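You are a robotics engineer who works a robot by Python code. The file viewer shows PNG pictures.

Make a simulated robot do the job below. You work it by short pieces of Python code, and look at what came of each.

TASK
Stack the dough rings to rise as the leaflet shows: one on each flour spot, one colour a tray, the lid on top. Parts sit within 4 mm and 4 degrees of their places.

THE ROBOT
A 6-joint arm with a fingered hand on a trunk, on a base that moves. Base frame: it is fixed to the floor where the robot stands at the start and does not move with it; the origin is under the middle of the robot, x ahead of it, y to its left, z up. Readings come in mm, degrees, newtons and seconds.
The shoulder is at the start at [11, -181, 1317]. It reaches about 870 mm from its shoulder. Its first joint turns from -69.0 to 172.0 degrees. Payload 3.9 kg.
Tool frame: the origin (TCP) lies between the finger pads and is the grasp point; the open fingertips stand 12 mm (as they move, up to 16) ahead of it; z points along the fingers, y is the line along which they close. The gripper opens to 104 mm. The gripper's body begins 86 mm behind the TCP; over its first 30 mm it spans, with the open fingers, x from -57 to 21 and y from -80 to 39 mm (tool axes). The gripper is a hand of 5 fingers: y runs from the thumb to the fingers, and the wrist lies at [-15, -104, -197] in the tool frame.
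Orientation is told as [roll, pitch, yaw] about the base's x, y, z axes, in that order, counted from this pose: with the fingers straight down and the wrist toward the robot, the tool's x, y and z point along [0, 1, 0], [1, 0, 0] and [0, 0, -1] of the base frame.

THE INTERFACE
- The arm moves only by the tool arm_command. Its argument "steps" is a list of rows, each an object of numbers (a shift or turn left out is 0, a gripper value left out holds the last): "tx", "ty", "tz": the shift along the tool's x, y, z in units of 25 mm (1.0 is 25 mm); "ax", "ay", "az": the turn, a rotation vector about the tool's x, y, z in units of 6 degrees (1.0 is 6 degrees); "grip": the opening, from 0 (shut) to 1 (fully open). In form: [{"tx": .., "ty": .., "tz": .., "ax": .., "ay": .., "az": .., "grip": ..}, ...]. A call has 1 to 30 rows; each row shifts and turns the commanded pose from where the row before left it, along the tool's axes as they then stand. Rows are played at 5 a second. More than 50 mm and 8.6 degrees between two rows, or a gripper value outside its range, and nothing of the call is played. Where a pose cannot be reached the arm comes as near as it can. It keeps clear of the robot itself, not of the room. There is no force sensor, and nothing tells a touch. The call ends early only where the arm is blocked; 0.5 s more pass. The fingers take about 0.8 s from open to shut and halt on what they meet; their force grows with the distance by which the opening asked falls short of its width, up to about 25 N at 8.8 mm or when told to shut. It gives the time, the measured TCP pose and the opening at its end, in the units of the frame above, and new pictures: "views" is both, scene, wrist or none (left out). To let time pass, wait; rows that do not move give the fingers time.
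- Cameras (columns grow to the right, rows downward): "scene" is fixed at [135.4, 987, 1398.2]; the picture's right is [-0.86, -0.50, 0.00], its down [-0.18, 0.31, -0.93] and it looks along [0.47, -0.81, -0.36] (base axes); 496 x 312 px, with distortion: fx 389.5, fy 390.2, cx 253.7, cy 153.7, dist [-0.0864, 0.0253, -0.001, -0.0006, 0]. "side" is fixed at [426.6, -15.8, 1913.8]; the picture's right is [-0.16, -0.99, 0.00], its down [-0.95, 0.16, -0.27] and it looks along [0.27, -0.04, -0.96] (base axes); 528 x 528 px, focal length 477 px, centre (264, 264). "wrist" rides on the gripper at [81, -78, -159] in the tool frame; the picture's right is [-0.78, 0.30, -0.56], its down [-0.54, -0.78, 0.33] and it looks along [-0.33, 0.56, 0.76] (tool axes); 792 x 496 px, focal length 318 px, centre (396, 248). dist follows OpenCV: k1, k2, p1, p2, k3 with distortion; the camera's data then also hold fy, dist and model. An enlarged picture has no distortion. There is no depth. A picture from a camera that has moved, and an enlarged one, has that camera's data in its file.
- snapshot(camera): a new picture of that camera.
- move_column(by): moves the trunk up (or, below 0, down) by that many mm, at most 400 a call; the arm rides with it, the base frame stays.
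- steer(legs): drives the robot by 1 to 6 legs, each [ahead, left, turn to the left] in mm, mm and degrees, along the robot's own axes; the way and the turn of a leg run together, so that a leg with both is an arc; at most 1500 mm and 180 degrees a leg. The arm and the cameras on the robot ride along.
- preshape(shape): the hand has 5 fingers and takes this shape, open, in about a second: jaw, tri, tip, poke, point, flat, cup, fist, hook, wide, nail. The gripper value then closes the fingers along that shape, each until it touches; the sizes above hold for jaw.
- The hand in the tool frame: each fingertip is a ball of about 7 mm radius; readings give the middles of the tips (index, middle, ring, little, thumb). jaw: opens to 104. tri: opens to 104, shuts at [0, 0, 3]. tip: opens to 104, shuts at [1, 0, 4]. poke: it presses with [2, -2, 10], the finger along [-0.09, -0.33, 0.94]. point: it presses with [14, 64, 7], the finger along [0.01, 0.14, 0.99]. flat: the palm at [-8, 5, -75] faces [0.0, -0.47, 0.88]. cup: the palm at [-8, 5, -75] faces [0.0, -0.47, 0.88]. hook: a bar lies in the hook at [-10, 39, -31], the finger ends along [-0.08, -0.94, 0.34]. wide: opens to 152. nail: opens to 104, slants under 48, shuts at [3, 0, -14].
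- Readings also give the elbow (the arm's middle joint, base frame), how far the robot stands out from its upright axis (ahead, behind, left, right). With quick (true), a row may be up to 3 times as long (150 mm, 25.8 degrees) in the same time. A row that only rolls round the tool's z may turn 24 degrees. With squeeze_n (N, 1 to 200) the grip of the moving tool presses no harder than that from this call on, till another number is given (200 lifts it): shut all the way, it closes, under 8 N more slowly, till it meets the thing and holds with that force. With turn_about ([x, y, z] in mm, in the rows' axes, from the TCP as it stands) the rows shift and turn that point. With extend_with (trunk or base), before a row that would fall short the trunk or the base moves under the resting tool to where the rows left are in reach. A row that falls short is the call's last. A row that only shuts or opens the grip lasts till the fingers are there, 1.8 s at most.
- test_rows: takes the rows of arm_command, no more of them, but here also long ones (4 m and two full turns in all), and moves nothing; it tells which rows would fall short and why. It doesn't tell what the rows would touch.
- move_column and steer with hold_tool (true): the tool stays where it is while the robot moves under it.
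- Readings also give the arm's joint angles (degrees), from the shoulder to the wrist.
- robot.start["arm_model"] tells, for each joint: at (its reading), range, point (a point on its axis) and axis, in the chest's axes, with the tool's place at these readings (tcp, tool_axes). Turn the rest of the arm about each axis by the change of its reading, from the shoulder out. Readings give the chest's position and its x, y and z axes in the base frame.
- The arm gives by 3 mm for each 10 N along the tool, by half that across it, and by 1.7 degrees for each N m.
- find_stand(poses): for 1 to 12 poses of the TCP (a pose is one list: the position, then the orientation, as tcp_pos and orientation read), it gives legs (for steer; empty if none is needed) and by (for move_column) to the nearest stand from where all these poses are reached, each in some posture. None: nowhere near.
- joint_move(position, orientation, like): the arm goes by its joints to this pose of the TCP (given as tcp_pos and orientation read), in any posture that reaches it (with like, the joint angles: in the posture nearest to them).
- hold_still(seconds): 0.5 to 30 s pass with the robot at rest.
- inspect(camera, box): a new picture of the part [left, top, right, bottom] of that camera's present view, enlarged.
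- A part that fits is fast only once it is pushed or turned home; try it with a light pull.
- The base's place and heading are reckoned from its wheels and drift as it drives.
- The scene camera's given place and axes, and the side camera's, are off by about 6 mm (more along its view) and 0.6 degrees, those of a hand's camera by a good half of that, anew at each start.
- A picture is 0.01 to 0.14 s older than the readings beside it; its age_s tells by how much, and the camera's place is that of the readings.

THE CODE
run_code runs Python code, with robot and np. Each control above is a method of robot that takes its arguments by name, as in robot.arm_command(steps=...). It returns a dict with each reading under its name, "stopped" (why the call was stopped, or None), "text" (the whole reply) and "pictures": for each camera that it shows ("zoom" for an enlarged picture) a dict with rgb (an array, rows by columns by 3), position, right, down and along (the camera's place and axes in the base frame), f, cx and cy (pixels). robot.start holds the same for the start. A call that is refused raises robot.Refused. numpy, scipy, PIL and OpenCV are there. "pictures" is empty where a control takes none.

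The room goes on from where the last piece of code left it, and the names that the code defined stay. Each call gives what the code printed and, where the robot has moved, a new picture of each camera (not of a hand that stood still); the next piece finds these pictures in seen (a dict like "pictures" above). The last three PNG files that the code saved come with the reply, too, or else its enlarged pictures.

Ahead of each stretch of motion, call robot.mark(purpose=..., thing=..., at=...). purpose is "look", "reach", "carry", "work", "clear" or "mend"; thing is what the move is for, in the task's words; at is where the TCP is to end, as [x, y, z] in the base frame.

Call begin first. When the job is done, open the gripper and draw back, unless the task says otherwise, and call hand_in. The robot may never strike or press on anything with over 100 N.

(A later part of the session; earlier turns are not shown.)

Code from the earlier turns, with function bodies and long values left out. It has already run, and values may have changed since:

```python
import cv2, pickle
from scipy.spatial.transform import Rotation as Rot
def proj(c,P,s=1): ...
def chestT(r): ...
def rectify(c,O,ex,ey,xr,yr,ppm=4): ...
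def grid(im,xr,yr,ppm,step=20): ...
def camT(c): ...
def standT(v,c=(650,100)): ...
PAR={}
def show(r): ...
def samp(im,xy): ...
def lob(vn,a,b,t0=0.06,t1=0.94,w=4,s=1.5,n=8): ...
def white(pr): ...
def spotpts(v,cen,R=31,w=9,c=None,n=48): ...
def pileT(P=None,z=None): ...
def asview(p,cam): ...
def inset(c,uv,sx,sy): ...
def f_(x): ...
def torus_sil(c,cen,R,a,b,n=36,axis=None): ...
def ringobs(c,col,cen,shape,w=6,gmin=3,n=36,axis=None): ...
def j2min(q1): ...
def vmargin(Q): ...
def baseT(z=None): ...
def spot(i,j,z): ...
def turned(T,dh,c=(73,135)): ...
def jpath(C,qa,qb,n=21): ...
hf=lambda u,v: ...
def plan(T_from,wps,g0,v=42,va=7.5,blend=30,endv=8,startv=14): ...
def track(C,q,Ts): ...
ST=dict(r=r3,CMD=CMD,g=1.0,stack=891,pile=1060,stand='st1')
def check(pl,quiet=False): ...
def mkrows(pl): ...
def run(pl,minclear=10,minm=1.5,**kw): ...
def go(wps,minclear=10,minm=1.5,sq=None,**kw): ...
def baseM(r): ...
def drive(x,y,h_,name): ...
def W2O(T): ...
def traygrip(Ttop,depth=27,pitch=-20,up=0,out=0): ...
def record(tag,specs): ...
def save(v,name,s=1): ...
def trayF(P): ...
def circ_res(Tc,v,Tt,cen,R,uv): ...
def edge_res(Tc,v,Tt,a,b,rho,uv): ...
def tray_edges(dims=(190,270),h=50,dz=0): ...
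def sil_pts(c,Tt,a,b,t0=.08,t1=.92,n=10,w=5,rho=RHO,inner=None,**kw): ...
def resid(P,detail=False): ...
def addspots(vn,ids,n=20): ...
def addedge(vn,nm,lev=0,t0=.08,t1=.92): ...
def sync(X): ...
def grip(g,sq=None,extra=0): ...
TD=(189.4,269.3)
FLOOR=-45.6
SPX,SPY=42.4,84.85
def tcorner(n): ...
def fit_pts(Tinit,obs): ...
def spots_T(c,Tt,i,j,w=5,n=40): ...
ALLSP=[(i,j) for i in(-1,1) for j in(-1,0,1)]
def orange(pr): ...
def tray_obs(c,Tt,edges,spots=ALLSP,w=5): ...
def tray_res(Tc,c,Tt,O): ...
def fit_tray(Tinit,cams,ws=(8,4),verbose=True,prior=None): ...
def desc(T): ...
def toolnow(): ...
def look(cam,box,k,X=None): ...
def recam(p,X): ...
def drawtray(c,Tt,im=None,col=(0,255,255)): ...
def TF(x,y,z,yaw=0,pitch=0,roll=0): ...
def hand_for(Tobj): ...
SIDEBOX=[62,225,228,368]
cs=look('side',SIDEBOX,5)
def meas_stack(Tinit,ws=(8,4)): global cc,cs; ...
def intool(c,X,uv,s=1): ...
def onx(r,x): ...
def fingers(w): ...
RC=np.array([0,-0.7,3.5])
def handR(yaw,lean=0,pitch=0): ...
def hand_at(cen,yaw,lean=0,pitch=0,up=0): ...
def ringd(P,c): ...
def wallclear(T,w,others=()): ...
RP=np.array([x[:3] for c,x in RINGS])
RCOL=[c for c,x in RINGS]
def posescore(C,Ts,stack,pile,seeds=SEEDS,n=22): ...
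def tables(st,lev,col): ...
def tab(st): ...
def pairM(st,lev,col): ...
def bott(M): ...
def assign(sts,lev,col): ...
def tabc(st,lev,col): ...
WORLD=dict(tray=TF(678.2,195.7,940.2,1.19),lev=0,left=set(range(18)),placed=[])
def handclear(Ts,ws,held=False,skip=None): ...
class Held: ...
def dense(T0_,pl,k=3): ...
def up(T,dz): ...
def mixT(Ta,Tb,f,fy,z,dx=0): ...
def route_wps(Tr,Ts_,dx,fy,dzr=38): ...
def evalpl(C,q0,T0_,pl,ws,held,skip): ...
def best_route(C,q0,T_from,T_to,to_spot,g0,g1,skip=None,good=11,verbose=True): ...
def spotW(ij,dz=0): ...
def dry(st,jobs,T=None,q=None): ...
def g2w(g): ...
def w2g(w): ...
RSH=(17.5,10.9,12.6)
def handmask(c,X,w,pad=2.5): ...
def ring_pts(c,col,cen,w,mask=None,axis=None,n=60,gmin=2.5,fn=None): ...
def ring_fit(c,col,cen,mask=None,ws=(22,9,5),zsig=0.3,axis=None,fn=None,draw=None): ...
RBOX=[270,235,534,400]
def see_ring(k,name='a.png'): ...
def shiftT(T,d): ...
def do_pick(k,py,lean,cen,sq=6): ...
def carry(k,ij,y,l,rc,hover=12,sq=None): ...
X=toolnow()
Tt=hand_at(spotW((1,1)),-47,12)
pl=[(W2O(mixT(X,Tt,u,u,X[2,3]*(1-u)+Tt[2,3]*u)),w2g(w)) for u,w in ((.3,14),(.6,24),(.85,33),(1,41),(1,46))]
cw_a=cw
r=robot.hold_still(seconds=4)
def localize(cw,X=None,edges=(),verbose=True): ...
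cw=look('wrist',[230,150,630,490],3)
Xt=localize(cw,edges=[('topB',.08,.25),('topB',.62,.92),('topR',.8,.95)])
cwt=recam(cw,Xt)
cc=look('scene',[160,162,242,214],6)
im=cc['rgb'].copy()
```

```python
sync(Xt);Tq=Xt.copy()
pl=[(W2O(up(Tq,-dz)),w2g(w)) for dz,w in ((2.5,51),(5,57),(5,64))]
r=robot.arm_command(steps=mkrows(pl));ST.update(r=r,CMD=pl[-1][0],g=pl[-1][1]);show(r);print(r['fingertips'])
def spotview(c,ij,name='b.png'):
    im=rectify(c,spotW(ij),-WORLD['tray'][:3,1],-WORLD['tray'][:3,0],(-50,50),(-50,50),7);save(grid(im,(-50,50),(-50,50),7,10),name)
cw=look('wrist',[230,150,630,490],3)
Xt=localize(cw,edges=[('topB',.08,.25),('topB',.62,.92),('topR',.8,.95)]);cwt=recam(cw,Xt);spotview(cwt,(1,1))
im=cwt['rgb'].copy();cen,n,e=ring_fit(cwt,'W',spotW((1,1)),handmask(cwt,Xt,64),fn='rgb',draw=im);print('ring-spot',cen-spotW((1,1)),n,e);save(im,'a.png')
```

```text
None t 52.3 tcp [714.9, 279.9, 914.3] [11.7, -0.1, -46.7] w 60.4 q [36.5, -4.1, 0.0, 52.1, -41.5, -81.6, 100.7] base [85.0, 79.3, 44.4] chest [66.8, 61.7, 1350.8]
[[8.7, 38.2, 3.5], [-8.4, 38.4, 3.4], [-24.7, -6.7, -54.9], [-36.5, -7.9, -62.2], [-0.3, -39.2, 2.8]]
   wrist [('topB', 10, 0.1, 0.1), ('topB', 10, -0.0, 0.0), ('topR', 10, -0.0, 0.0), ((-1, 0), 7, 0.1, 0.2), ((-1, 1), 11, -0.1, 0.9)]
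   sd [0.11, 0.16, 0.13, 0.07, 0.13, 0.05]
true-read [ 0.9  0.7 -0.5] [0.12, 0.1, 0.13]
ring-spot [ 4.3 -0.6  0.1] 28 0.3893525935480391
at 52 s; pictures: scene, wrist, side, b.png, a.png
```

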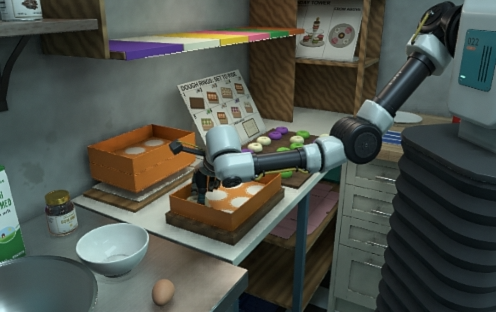

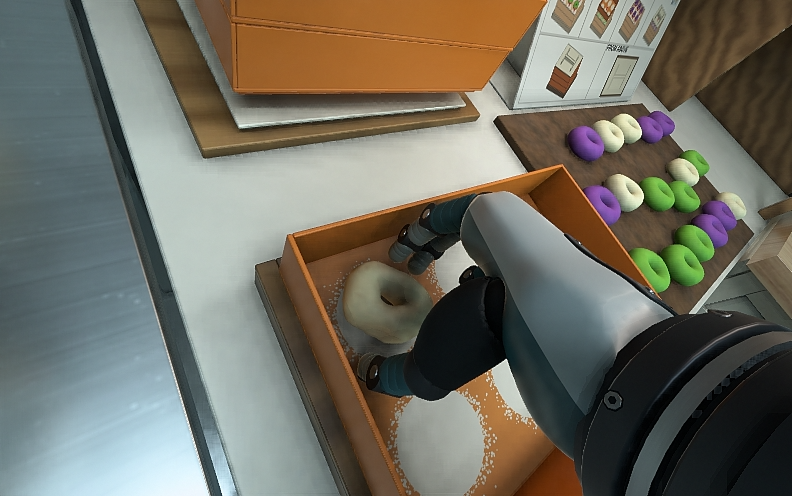

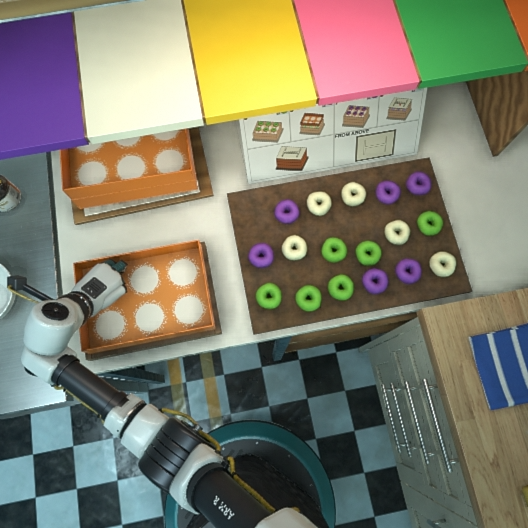

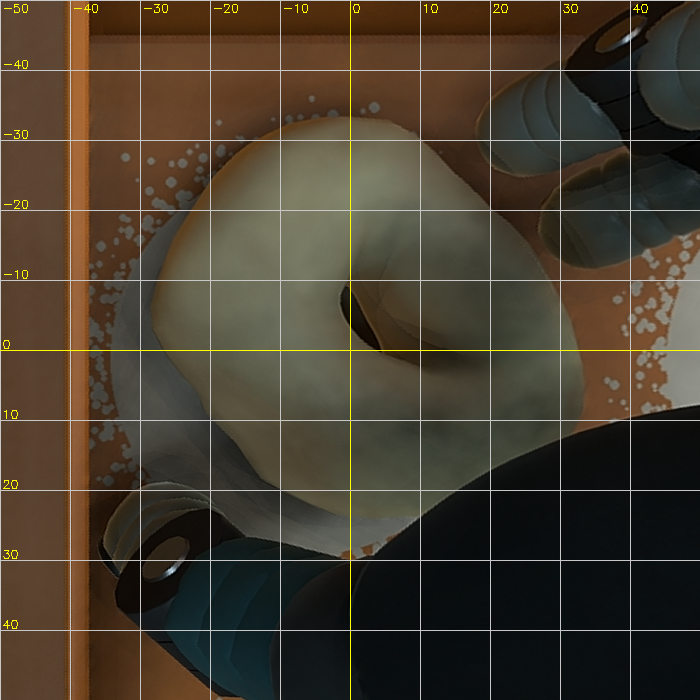

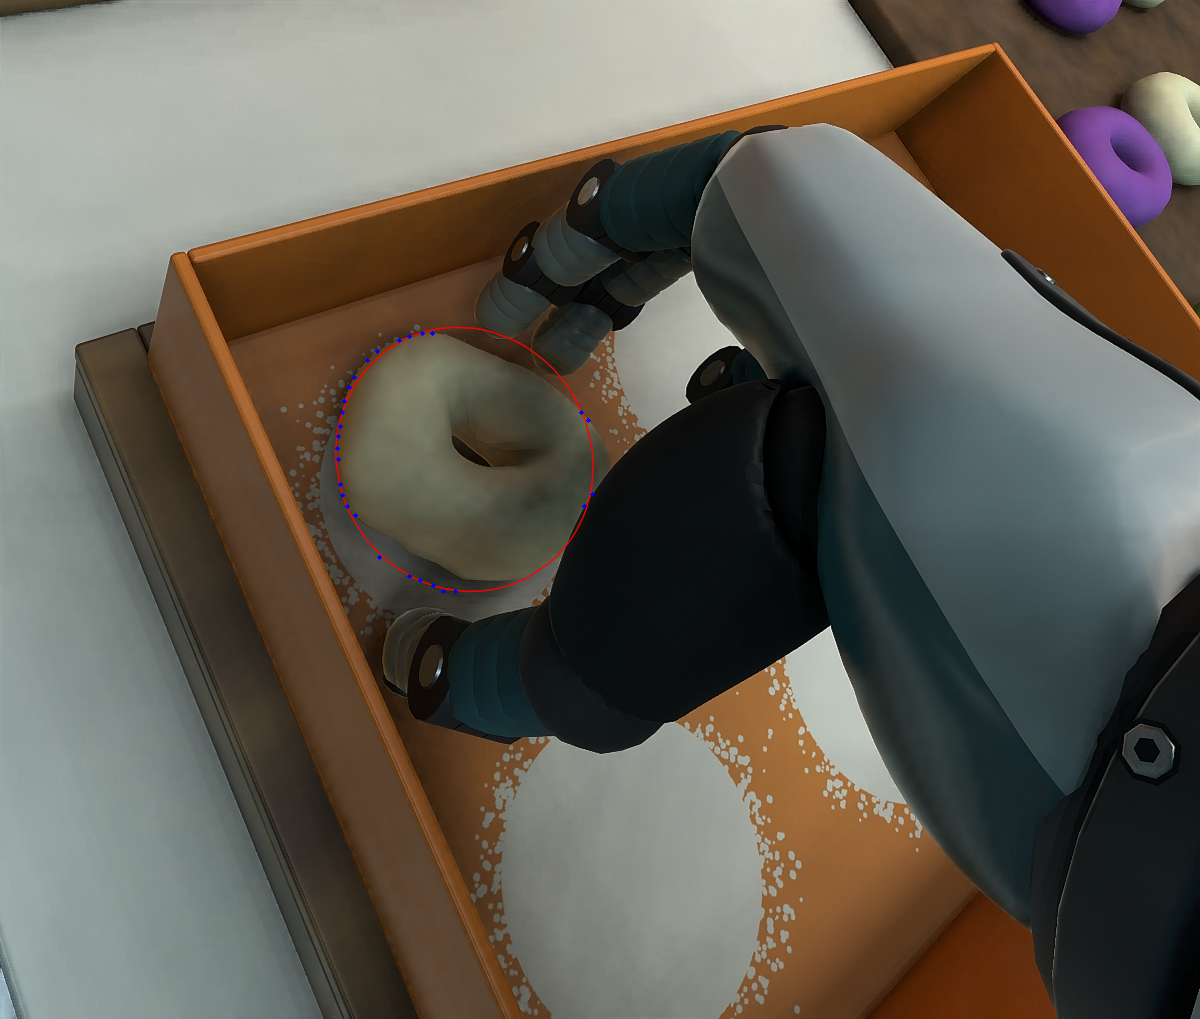

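```python
def rows_to(lst,**kw):
    """lst of (room pose, width)"""
    pl=[(W2O(T),w2g(w)) for T,w in lst];e,m,c,sg=check(pl,True);assert e<1 and m>1.5
    r=robot.arm_command(steps=mkrows(pl),**kw);ST.update(r=r,CMD=pl[-1][0],g=pl[-1][1]);show(r);print(r['fingertips']);assert not r['stopped'];return r
sync(Xt);c0=spotW((1,1))+[3.7,-2.0,0];Tq=hand_at(c0,-47,12,0,0.5)
print(handclear([Tq],[58]))
robot.mark(purpose='mend',thing='squashed white dough ring',at=[float(a) for a in Tq[:3,3]])
rows_to([(Tq,57),(Tq,48),(Tq,40),(Tq,40),(up(Tq,3),40),(up(Tq,9),40),(up(Tq,14),40)],squeeze_n=25)
cw=look('wrist',RBOX,3);save(cw,'a.png',1.5)
save(look('scene',[160,162,242,214],6),'b.png',2)
```

```text
[6.6]
None t 55.0 tcp [719.0, 279.1, 926.0] [12.2, 0.0, -46.7] w 29.9 q [36.7, -3.7, 0.0, 53.9, -41.1, -82.6, 99.5] base [85.0, 79.3, 44.4] chest [66.8, 61.8, 1350.8]
[[9.0, 23.0, 3.2], [-8.0, 22.8, 4.1], [-24.7, -6.7, -58.1], [-35.6, -8.1, -64.4], [-0.1, -23.0, 3.2]]
at 55 s; pictures: scene, wrist, side, a.png, b.png
```

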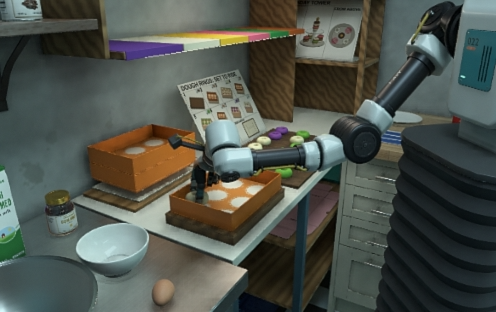

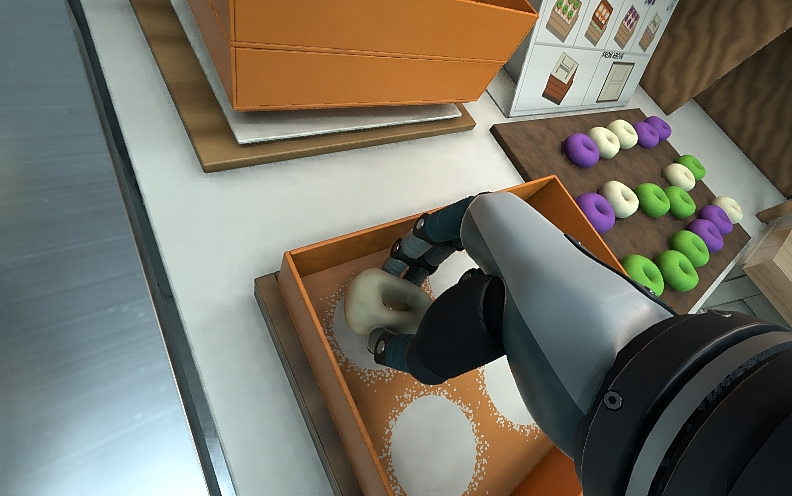

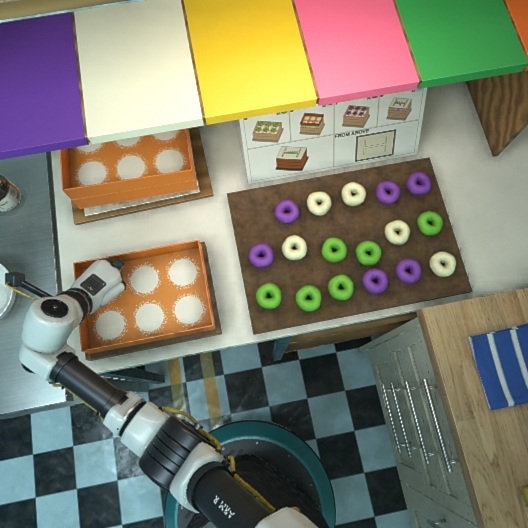

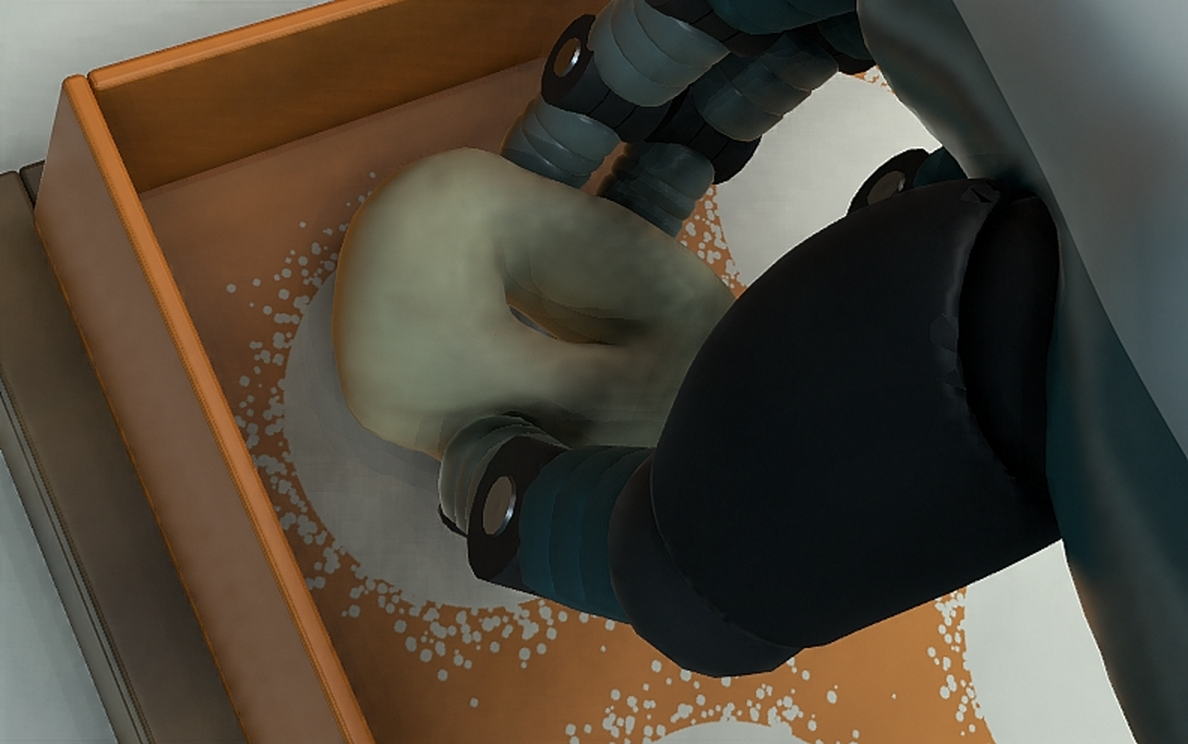

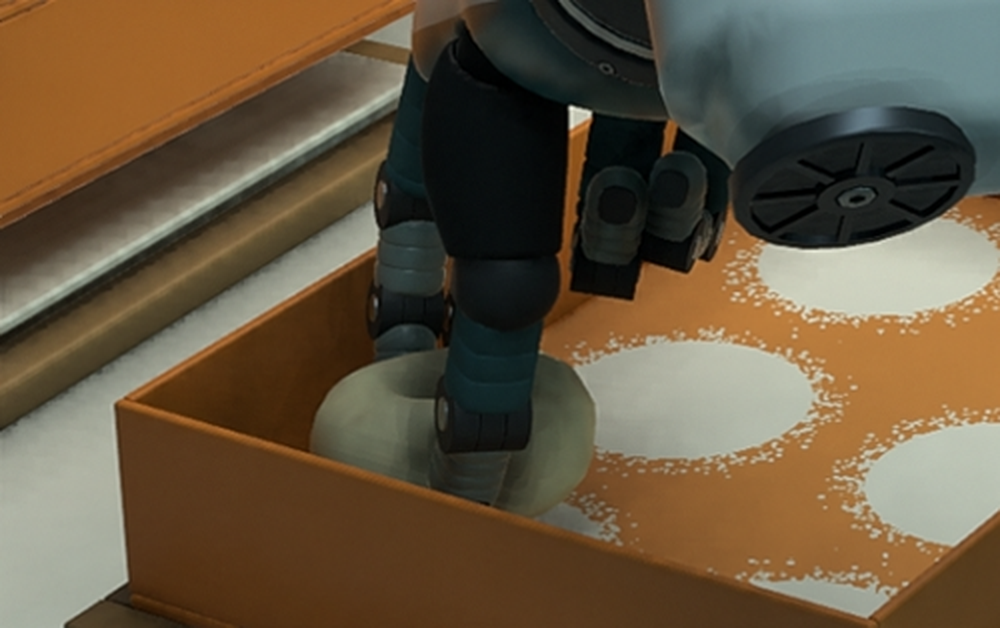

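```python
X=toolnow();sync(X)
Tq=hand_at(spotW((-1,0)),-48,12,0,1.5)
pl=plan(ST['CMD'],[(W2O(up(Tq,11)),ST['g']),(W2O(Tq),ST['g'],10)],ST['g'],v=30,blend=8,endv=6)
pl+=[(W2O(Tq),w2g(w)) for w in (46,52,58)]
print(handclear(dense(X,[(standT(PAR[ST['stand']])@p[0],0) for p in pl],1),[g2w(p[1]) for p in pl]).round(1))
robot.mark(purpose='mend',thing='squashed white dough ring',at=[float(a) for a in Tq[:3,3]])
run(pl);print(ST['r']['fingertips'])
cw=look('wrist',[150,130,630,490],3)
Xt=localize(cw,edges=[('topL',.1,.9),('topB',.5,.92)]);cwt=recam(cw,Xt);spotview(cwt,(-1,0));save(drawtray(cwt,WORLD['tray']),'a.png')
```

```text
[21.7 40.3 45.6 27.9 16.8 10.5  5.3  5.3  5.3  5.3]
rows 10 ikerr 0.0 margin 1.0 sig 89.0 clear (20, 'stack', 6) dq 8.0 qend [ 14.  -5.  86. -42. -90.  93.]
Traceback (most recent call last):
  File "code68", line 8, in <module>
    run(pl);print(ST['r']['fingertips'])
    ~~~^^^^
  File "code39", line 49, in run
    e,m,c,sg=check(pl);assert e<1 and m>minm and c>minclear,'check failed'
                              ^^^^^^^^^^^^^^^^^^^^^^^^^^^^^
AssertionError: check failed
at 55 s; pictures: none, as the robot has not moved
```

```python
Tq=hand_at(spotW((-1,0)),-45,12,0,1.5)
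pl=plan(ST['CMD'],[(W2O(up(Tq,11)),ST['g']),(W2O(Tq),ST['g'],10)],ST['g'],v=30,blend=8,endv=6)
pl+=[(W2O(Tq),w2g(w)) for w in (46,52,58)]
print(handclear(dense(X,[(standT(PAR[ST['stand']])@p[0],0) for p in pl],1),[g2w(p[1]) for p in pl]).round(1))
run(pl,minm=0.5);print(ST['r']['fingertips'])
cw=look('wrist',[150,130,630,490],3)
Xt=localize(cw,edges=[('topL',.1,.9),('topB',.5,.92)]);cwt=recam(cw,Xt);spotview(cwt,(-1,0));save(drawtray(cwt,WORLD['tray']),'a.png')
```

```text
[21.5 39.9 46.5 29.1 16.8 10.8  6.8  6.8  6.8  6.5]
rows 10 ikerr 0.0 margin 1.0 sig 89.0 clear (20, 'stack', 6) dq 8.0 qend [ 13.  -5.  87. -41. -89.  90.]
None t 58.1 tcp [635.1, 194.4, 910.3] [12.2, 0.0, -45.0] w 55.1 q [13.6, -4.9, 0.0, 87.1, -41.8, -88.4, 90.4] base [85.0, 79.3, 44.4] chest [64.9, 61.3, 1350.9]
cmd-meas [-1.2 -0.4  1.9] [0.04, -0.2, -0.19]
[[8.6, 34.8, 4.4], [-9.1, 35.1, 4.1], [-24.0, -6.6, -56.6], [-37.0, -7.7, -62.2], [0.5, -35.9, 2.7]]
   wrist [((-1, 0), 6, 0.1, 0.4), ((-1, 1), 18, 0.1, 0.2), ((1, -1), 17, -0.1, 0.5), ((1, 0), 18, 0.4, 0.4), ((1, 1), 18, 0.3, 0.3)]
   sd [0.12, 0.07, 0.12, 0.06, 0.11, 0.04]
true-read [-0.4 -0.5  0.8] [0.0, -0.07, 0.11]
at 58 s; pictures: scene, wrist, side, b.png, a.png
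```

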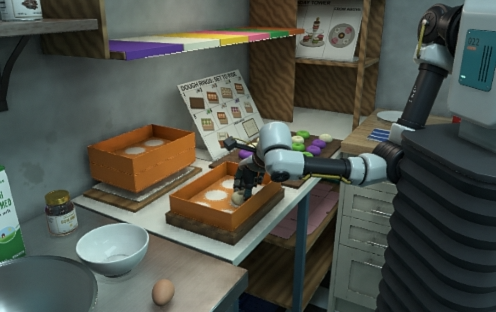

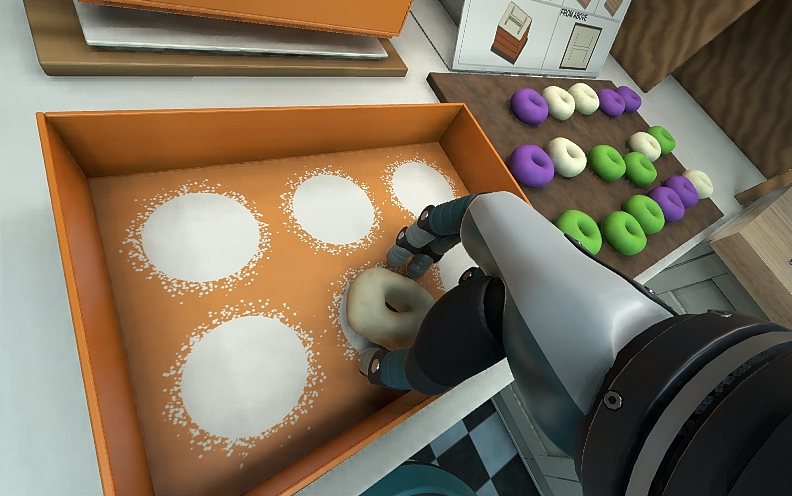

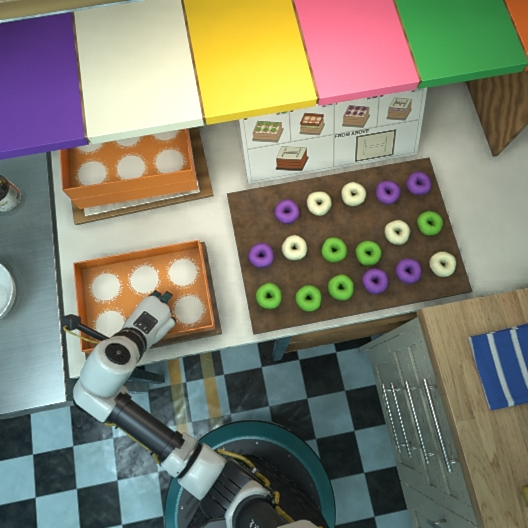

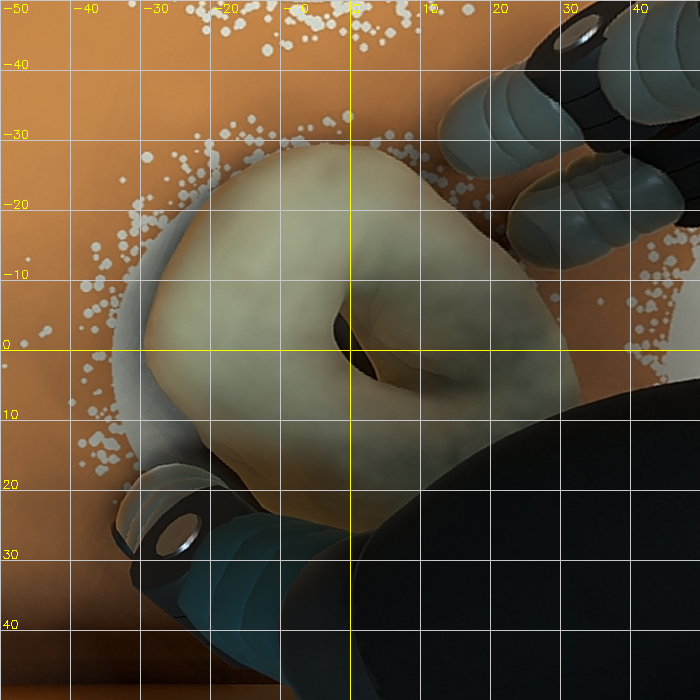

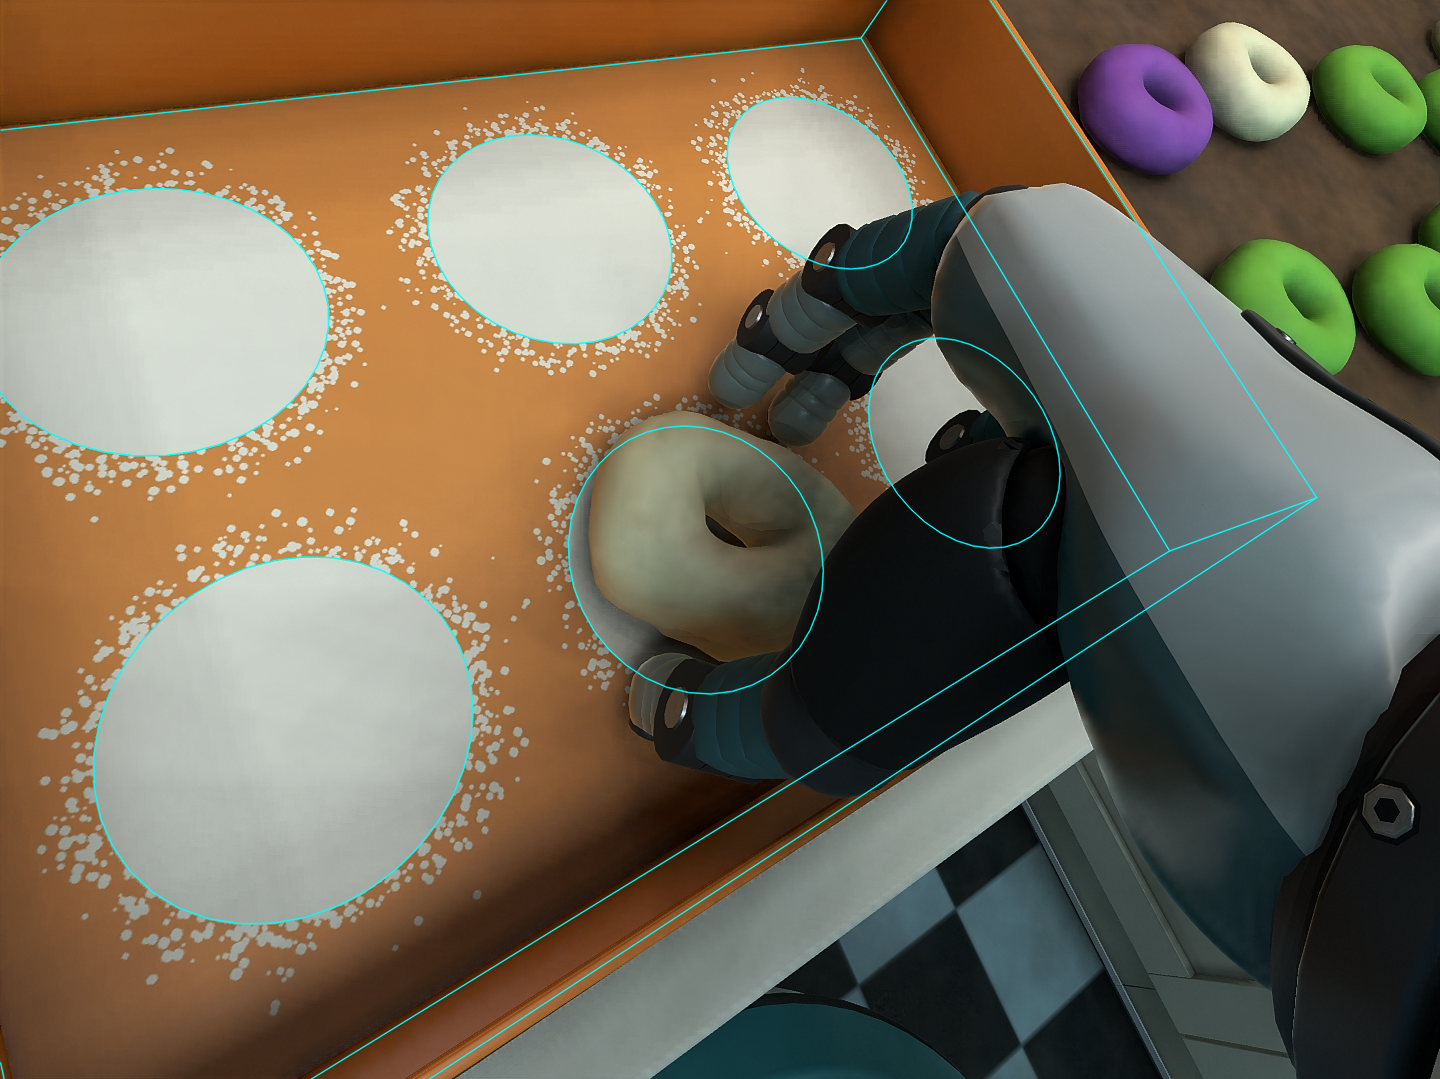

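```python
CN={'W':'white','G':'green','P':'purple'}
def reach_ring(k,py,lean,X=None,w=74):
    X=toolnow() if X is None else X;Tp=hand_at(RP[k],py,lean);S=standT(PAR[ST['stand']])
    robot.mark(purpose='reach',thing=CN[RCOL[k]]+' dough ring',at=[float(a) for a in Tp[:3,3]])
    pl,Q,s=best_route(S@chestT(ST['r']),np.array(ST['r']['joint angles']),X,up(Tp,22),False,ST['g'],w2g(w),k);assert s>0.5,s
    ST['CMD']=W2O(X);run([(W2O(T),g) for T,g in pl],minm=0.5);print(ST['r']['fingertips'])
    return see_ring(k)
WORLD['placed']=[]   # the oval ring is narrower than the model between the open fingers
cen,n,e=reach_ring(2,-45,0,Xt)
WORLD['placed']=[(-1,0)]
def topview(name='b.png',half=(150,105),z=None):
    global cs
    cs=look('side',SIDEBOX,5);T=WORLD['tray']
    im=rectify(cs,(T@[0,0,FLOOR+12.7,1])[:3],-T[:3,1],-T[:3,0],(-half[0],half[0]),(-half[1],half[1]),4);im=im.copy()
    for i,j in ALLSP:
        u,v=(half[0]-SPY*j)*4,(half[1]-SPX*i)*4;cv2.circle(im,(int(u*16),int(v*16)),int(28.4*4*16),(0,0,255),1,cv2.LINE_AA,4);cv2.drawMarker(im,(int(u),int(v)),(0,0,255),0,10)
    save(im,name)
topview()
```

```text
route 1.5 (0, np.float64(0.55), {'m': 2, 'sg': 51, 'c': 35, 'hc': np.float64(8.5), 'dq': 9, 'n': 15})
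rows 15 ikerr 0.0 margin 2.0 sig 51.0 clear (35, 'stack', 6) dq 9.0 qend [ 11.  51.  55.  15. -64.  74.]
None t 61.5 tcp [837.1, -220.3, 908.0] [0.0, 0.2, -44.9] w 74.7 q [8.9, 51.3, 0.0, 57.6, 15.5, -65.2, 75.6] base [85.0, 79.3, 44.4] chest [67.2, 58.0, 1351.0]
cmd-meas [0.3 0.6 1.3] [-0.2, -0.0, -0.09]
[[8.9, 42.1, 4.4], [-8.9, 42.5, 4.0], [-24.0, -6.6, -56.6], [-37.0, -7.7, -62.2], [0.4, -43.2, 2.8]]
ring 2 seen-known [-0.4 -0.2  0.1] 42 0.34
at 61 s; pictures: scene, wrist, side, a.png, b.png
```

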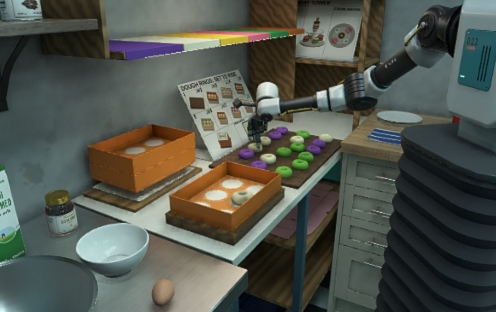

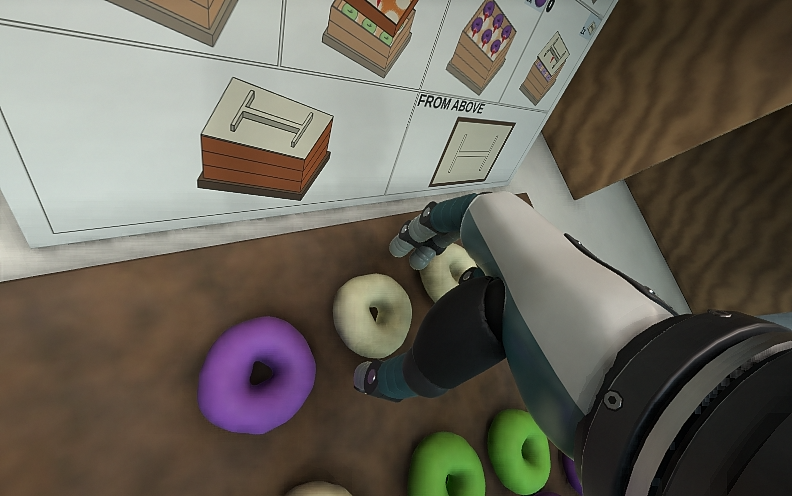

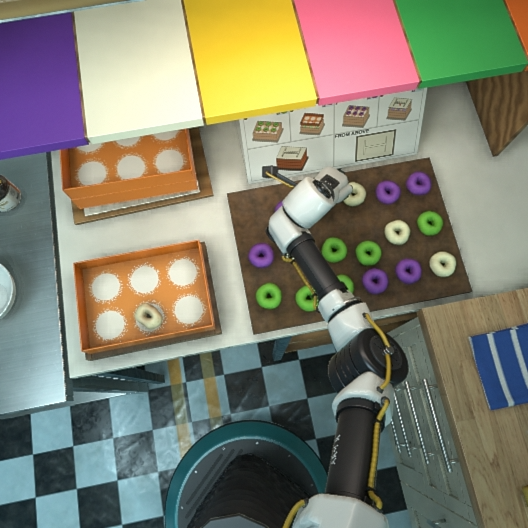

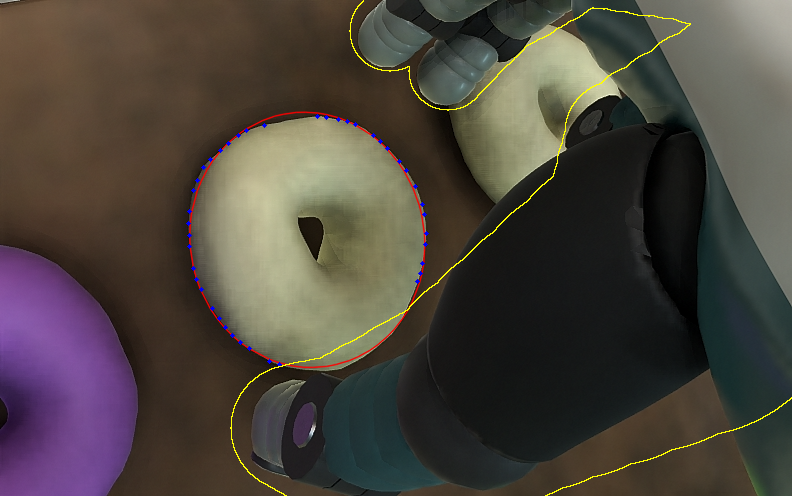

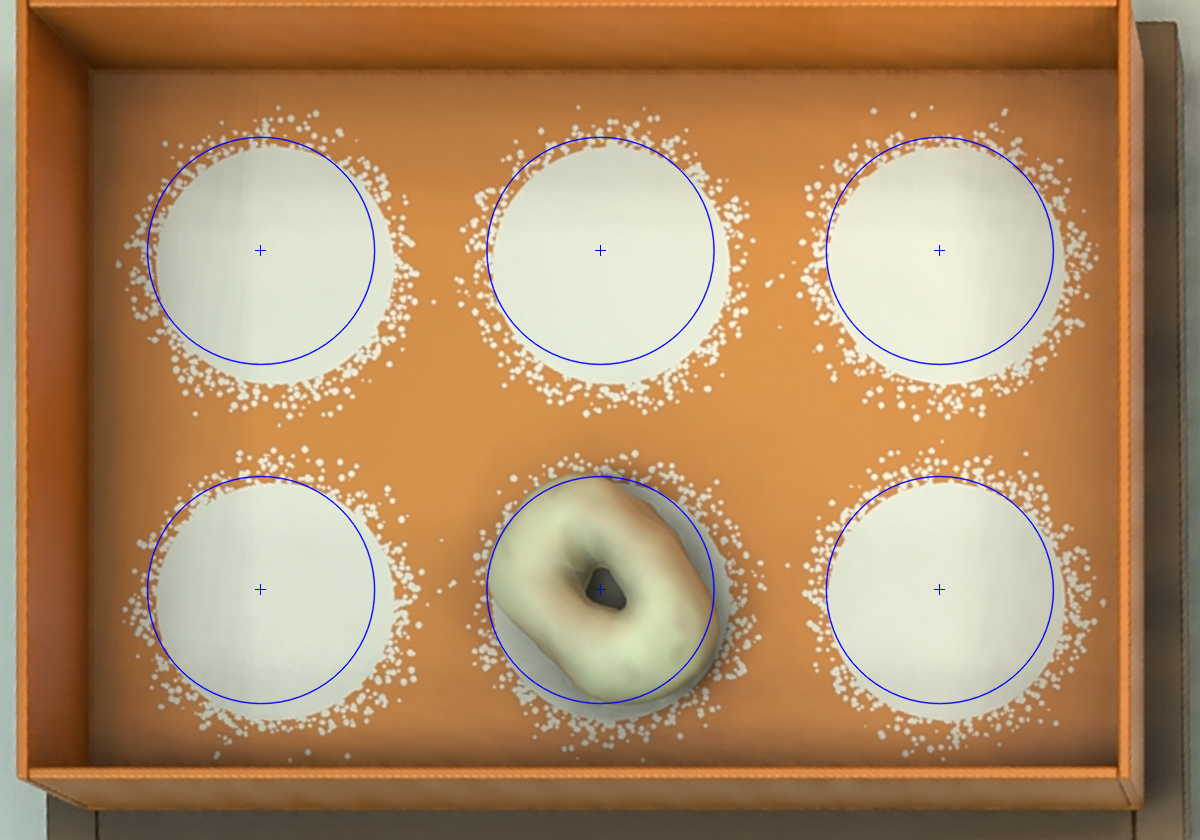

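```python
def do_pick(k,py,lean,cen,w=49,sq=8,lift=(3,9,16)):
    d=np.r_[(cen-RP[k])[:2],0];sync(shiftT(toolnow(),-d))
    Tp=hand_at(RP[k],py,lean,0,0.0)
    lst=[(up(Tp,11),g2w(ST['g'])),(up(Tp,3),70),(Tp,64),(Tp,56),(Tp,w),(Tp,w)]+[(up(Tp,z),w) for z in lift]
    rows_to(lst,squeeze_n=sq);return d
d=do_pick(2,-45,0,cen)
cw=look('wrist',RBOX,3);save(cw,'a.png',1.5)
save(look('scene',[222,118,304,170],6),'b.png',2)
```

```text
None t 64.6 tcp [836.0, -220.2, 903.8] [-0.1, -0.2, -44.9] w 39.7 q [9.0, 50.8, 0.0, 57.0, 14.4, -64.6, 75.9] base [85.0, 79.3, 44.4] chest [67.2, 57.9, 1351.1]
[[7.8, 28.4, 3.8], [-8.9, 26.7, 4.1], [-24.0, -4.8, -57.4], [-36.9, -7.4, -63.5], [0.4, -28.1, 3.1]]
at 65 s; pictures: scene, wrist, side, a.png, b.png
```

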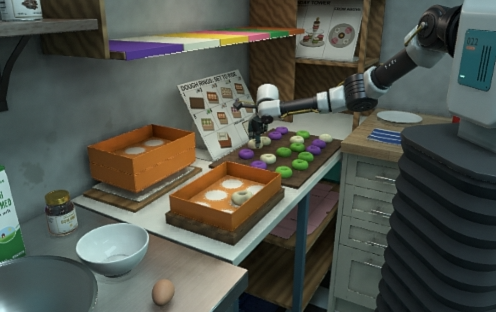

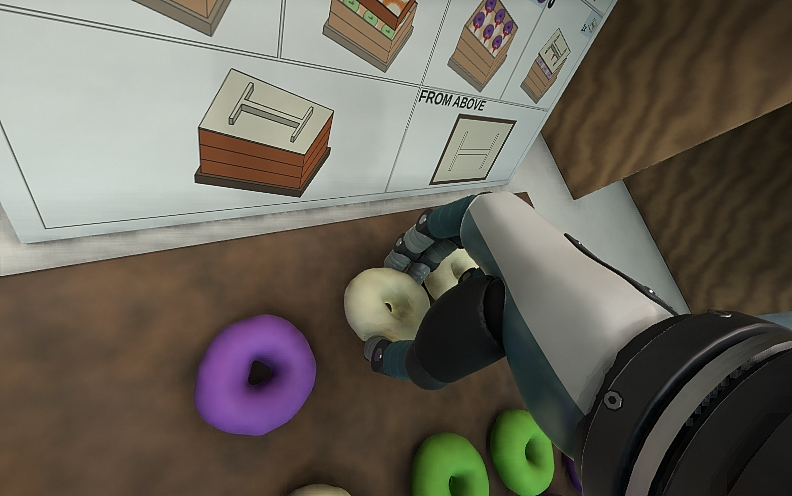

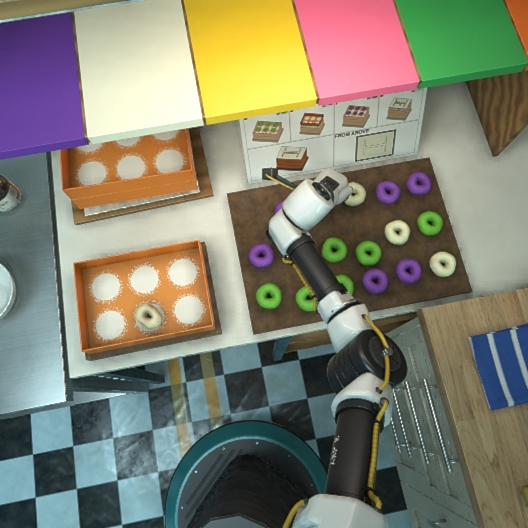

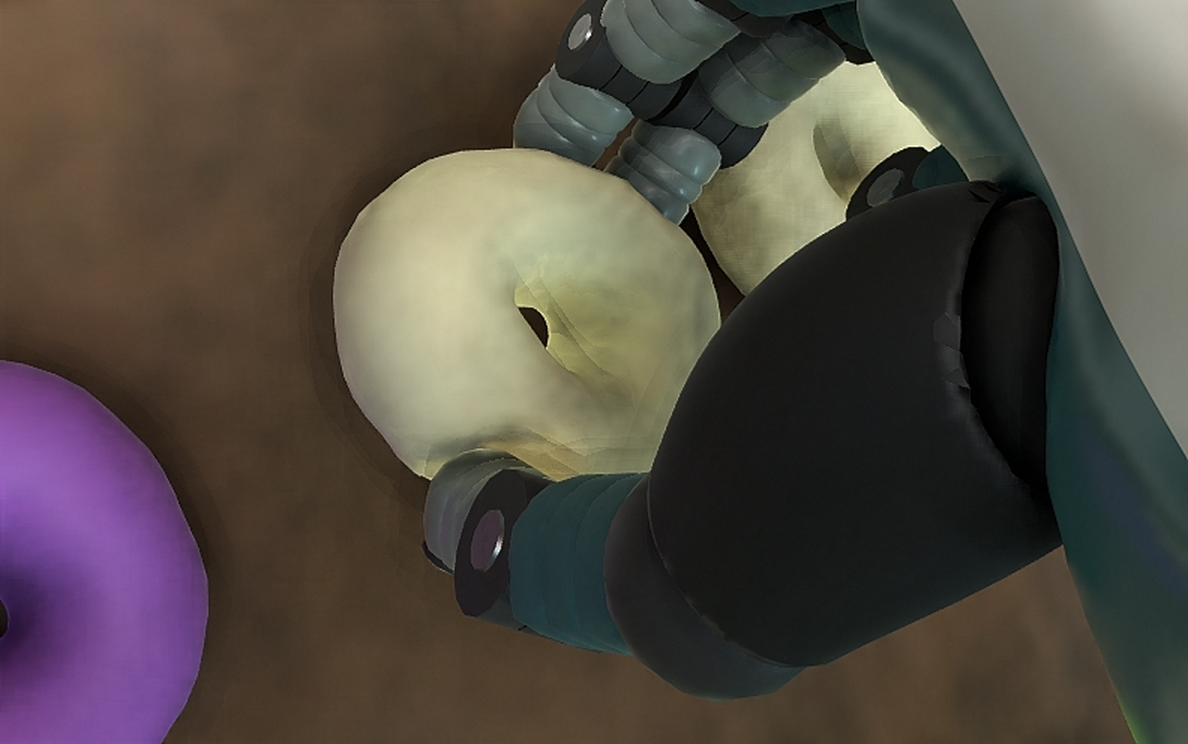

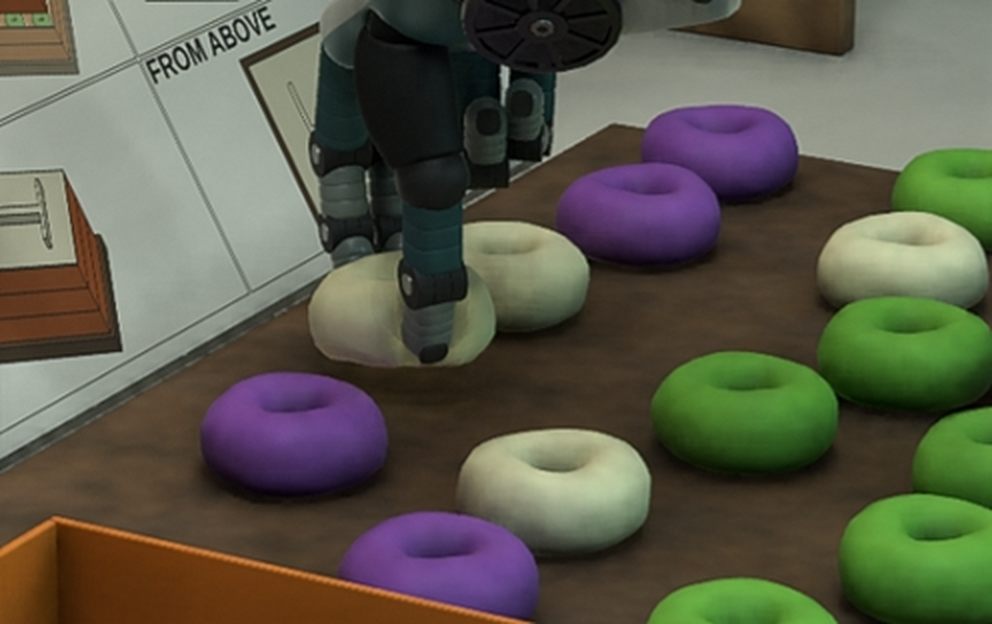

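```python
def carry(k,ij,y,l,hover=12,X=None):
    X=toolnow() if X is None else X;Tt=hand_at(spotW(ij),y,l)
    robot.mark(purpose='carry',thing=CN[RCOL[k]]+' dough ring onto its flour spot',at=[float(a) for a in Tt[:3,3]])
    WORLD['left'].discard(k);S=standT(PAR[ST['stand']])
    pl,Q,s=best_route(S@chestT(ST['r']),np.array(ST['r']['joint angles']),X,up(Tt,hover),True,ST['g'],ST['g'],k);assert s>2,s
    ST['CMD']=W2O(X);run([(W2O(T),g) for T,g in pl]);print(ST['r']['fingertips'])
def autoedges(c,X,w):
    """stretches of the tray's top edges that this camera sees as outer silhouettes"""
    T=WORLD['tray'];o=(np.linalg.inv(T)@np.r_[c['position'],1])[:3];E=tray_edges(TD,50);out=[];H,Wd=c['rgb'].shape[:2]
    for nm,ok in (('topB',o[0]<93),('topF',o[0]>-93),('topL',o[1]<133),('topR',o[1]>-133)):
        if not ok:continue
        a,b=E[nm];ts=np.linspace(.05,.95,37);P=(a+ts[:,None]*(b-a))@T[:3,:3].T+T[:3,3];dep=(P-c['position'])@c['along'];uv=proj(c,P)
        u=(uv[:,0]-c['cx'])/c['f']*318.5+396;v=(uv[:,1]-c['cy'])/c['f']*318.5+248
        vis=(dep>30)&(uv[:,0]>20)&(uv[:,0]<Wd-20)&(uv[:,1]>20)&(uv[:,1]<H-20)&np.array([cv2.pointPolygonTest(HANDPOLY,(float(x),float(y)),False)<0 for x,y in zip(u,v)])
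        i=0
        while i<len(ts):
            if vis[i]:
                j=i
                while j+1<len(ts) and vis[j+1]:j+=1
                if j-i>=4:out.append((nm,ts[i],ts[j]))
                i=j
            i+=1
    return out
HANDPOLY=np.array([[375,260],[420,195],[505,180],[580,228],[680,305],[792,305],[792,496],[570,496],[500,365],[430,405],[350,400],[335,330]],np.float32)
def aim(box=[120,60,660,490],name='a.png'):
    global cwt
    cw=look('wrist',box,3);X=toolnow();Xt=localize(cw,X,autoedges(cw,X,45));cwt=recam(cw,Xt)
    im=drawtray(cwt,WORLD['tray']);cen=(Xt@np.r_[RC,1])[:3]
    cv2.polylines(im,[(torus_sil(cwt,cen,*RSH,n=60)[0]*16-8).astype(np.int32)],True,(255,0,0),1,cv2.LINE_AA,4);save(im,name,0.8);return Xt
carry(2,(1,0),-50,0)
Xt=aim();print('ring-spot',(Xt@np.r_[RC,1])[:3]-spotW((1,0)))
```

```text
route 14.8 (0, np.float64(0.54), {'m': 15, 'sg': 53, 'c': 36, 'hc': np.float64(9.0), 'dq': 7, 'n': 15})
rows 15 ikerr 0.0 margin 15.0 sig 53.0 clear (36, 'stack', 6) dq 7.0 qend [ 35.   3.  57. -35. -93.  91.]
None t 68.2 tcp [719.0, 198.0, 923.9] [0.2, 0.0, -49.9] w 39.6 q [35.2, 2.5, 0.0, 58.0, -35.2, -94.0, 90.5] base [85.0, 79.3, 44.4] chest [66.6, 61.8, 1351.0]
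cmd-meas [ 0.2 -1.3 -1.1] [0.0, -0.2, -0.09]
[[7.8, 28.4, 3.8], [-8.9, 26.7, 4.1], [-25.7, -7.4, -55.6], [-36.1, -8.2, -61.5], [0.4, -28.1, 3.1]]
   wrist [('topB', 10, -0.2, 0.2), ((-1, -1), 8, -0.2, 0.3), ((1, 0), 8, 0.2, 0.3), ((1, 1), 20, 0.2, 0.3)]
   sd [0.1, 0.14, 0.17, 0.12, 0.15, 0.05]
true-read [ 0.5 -0.1 -0.1] [0.09, -0.11, 0.12]
ring-spot [ 0.3  1.2 13. ]
at 68 s; pictures: scene, wrist, side, a.png
```

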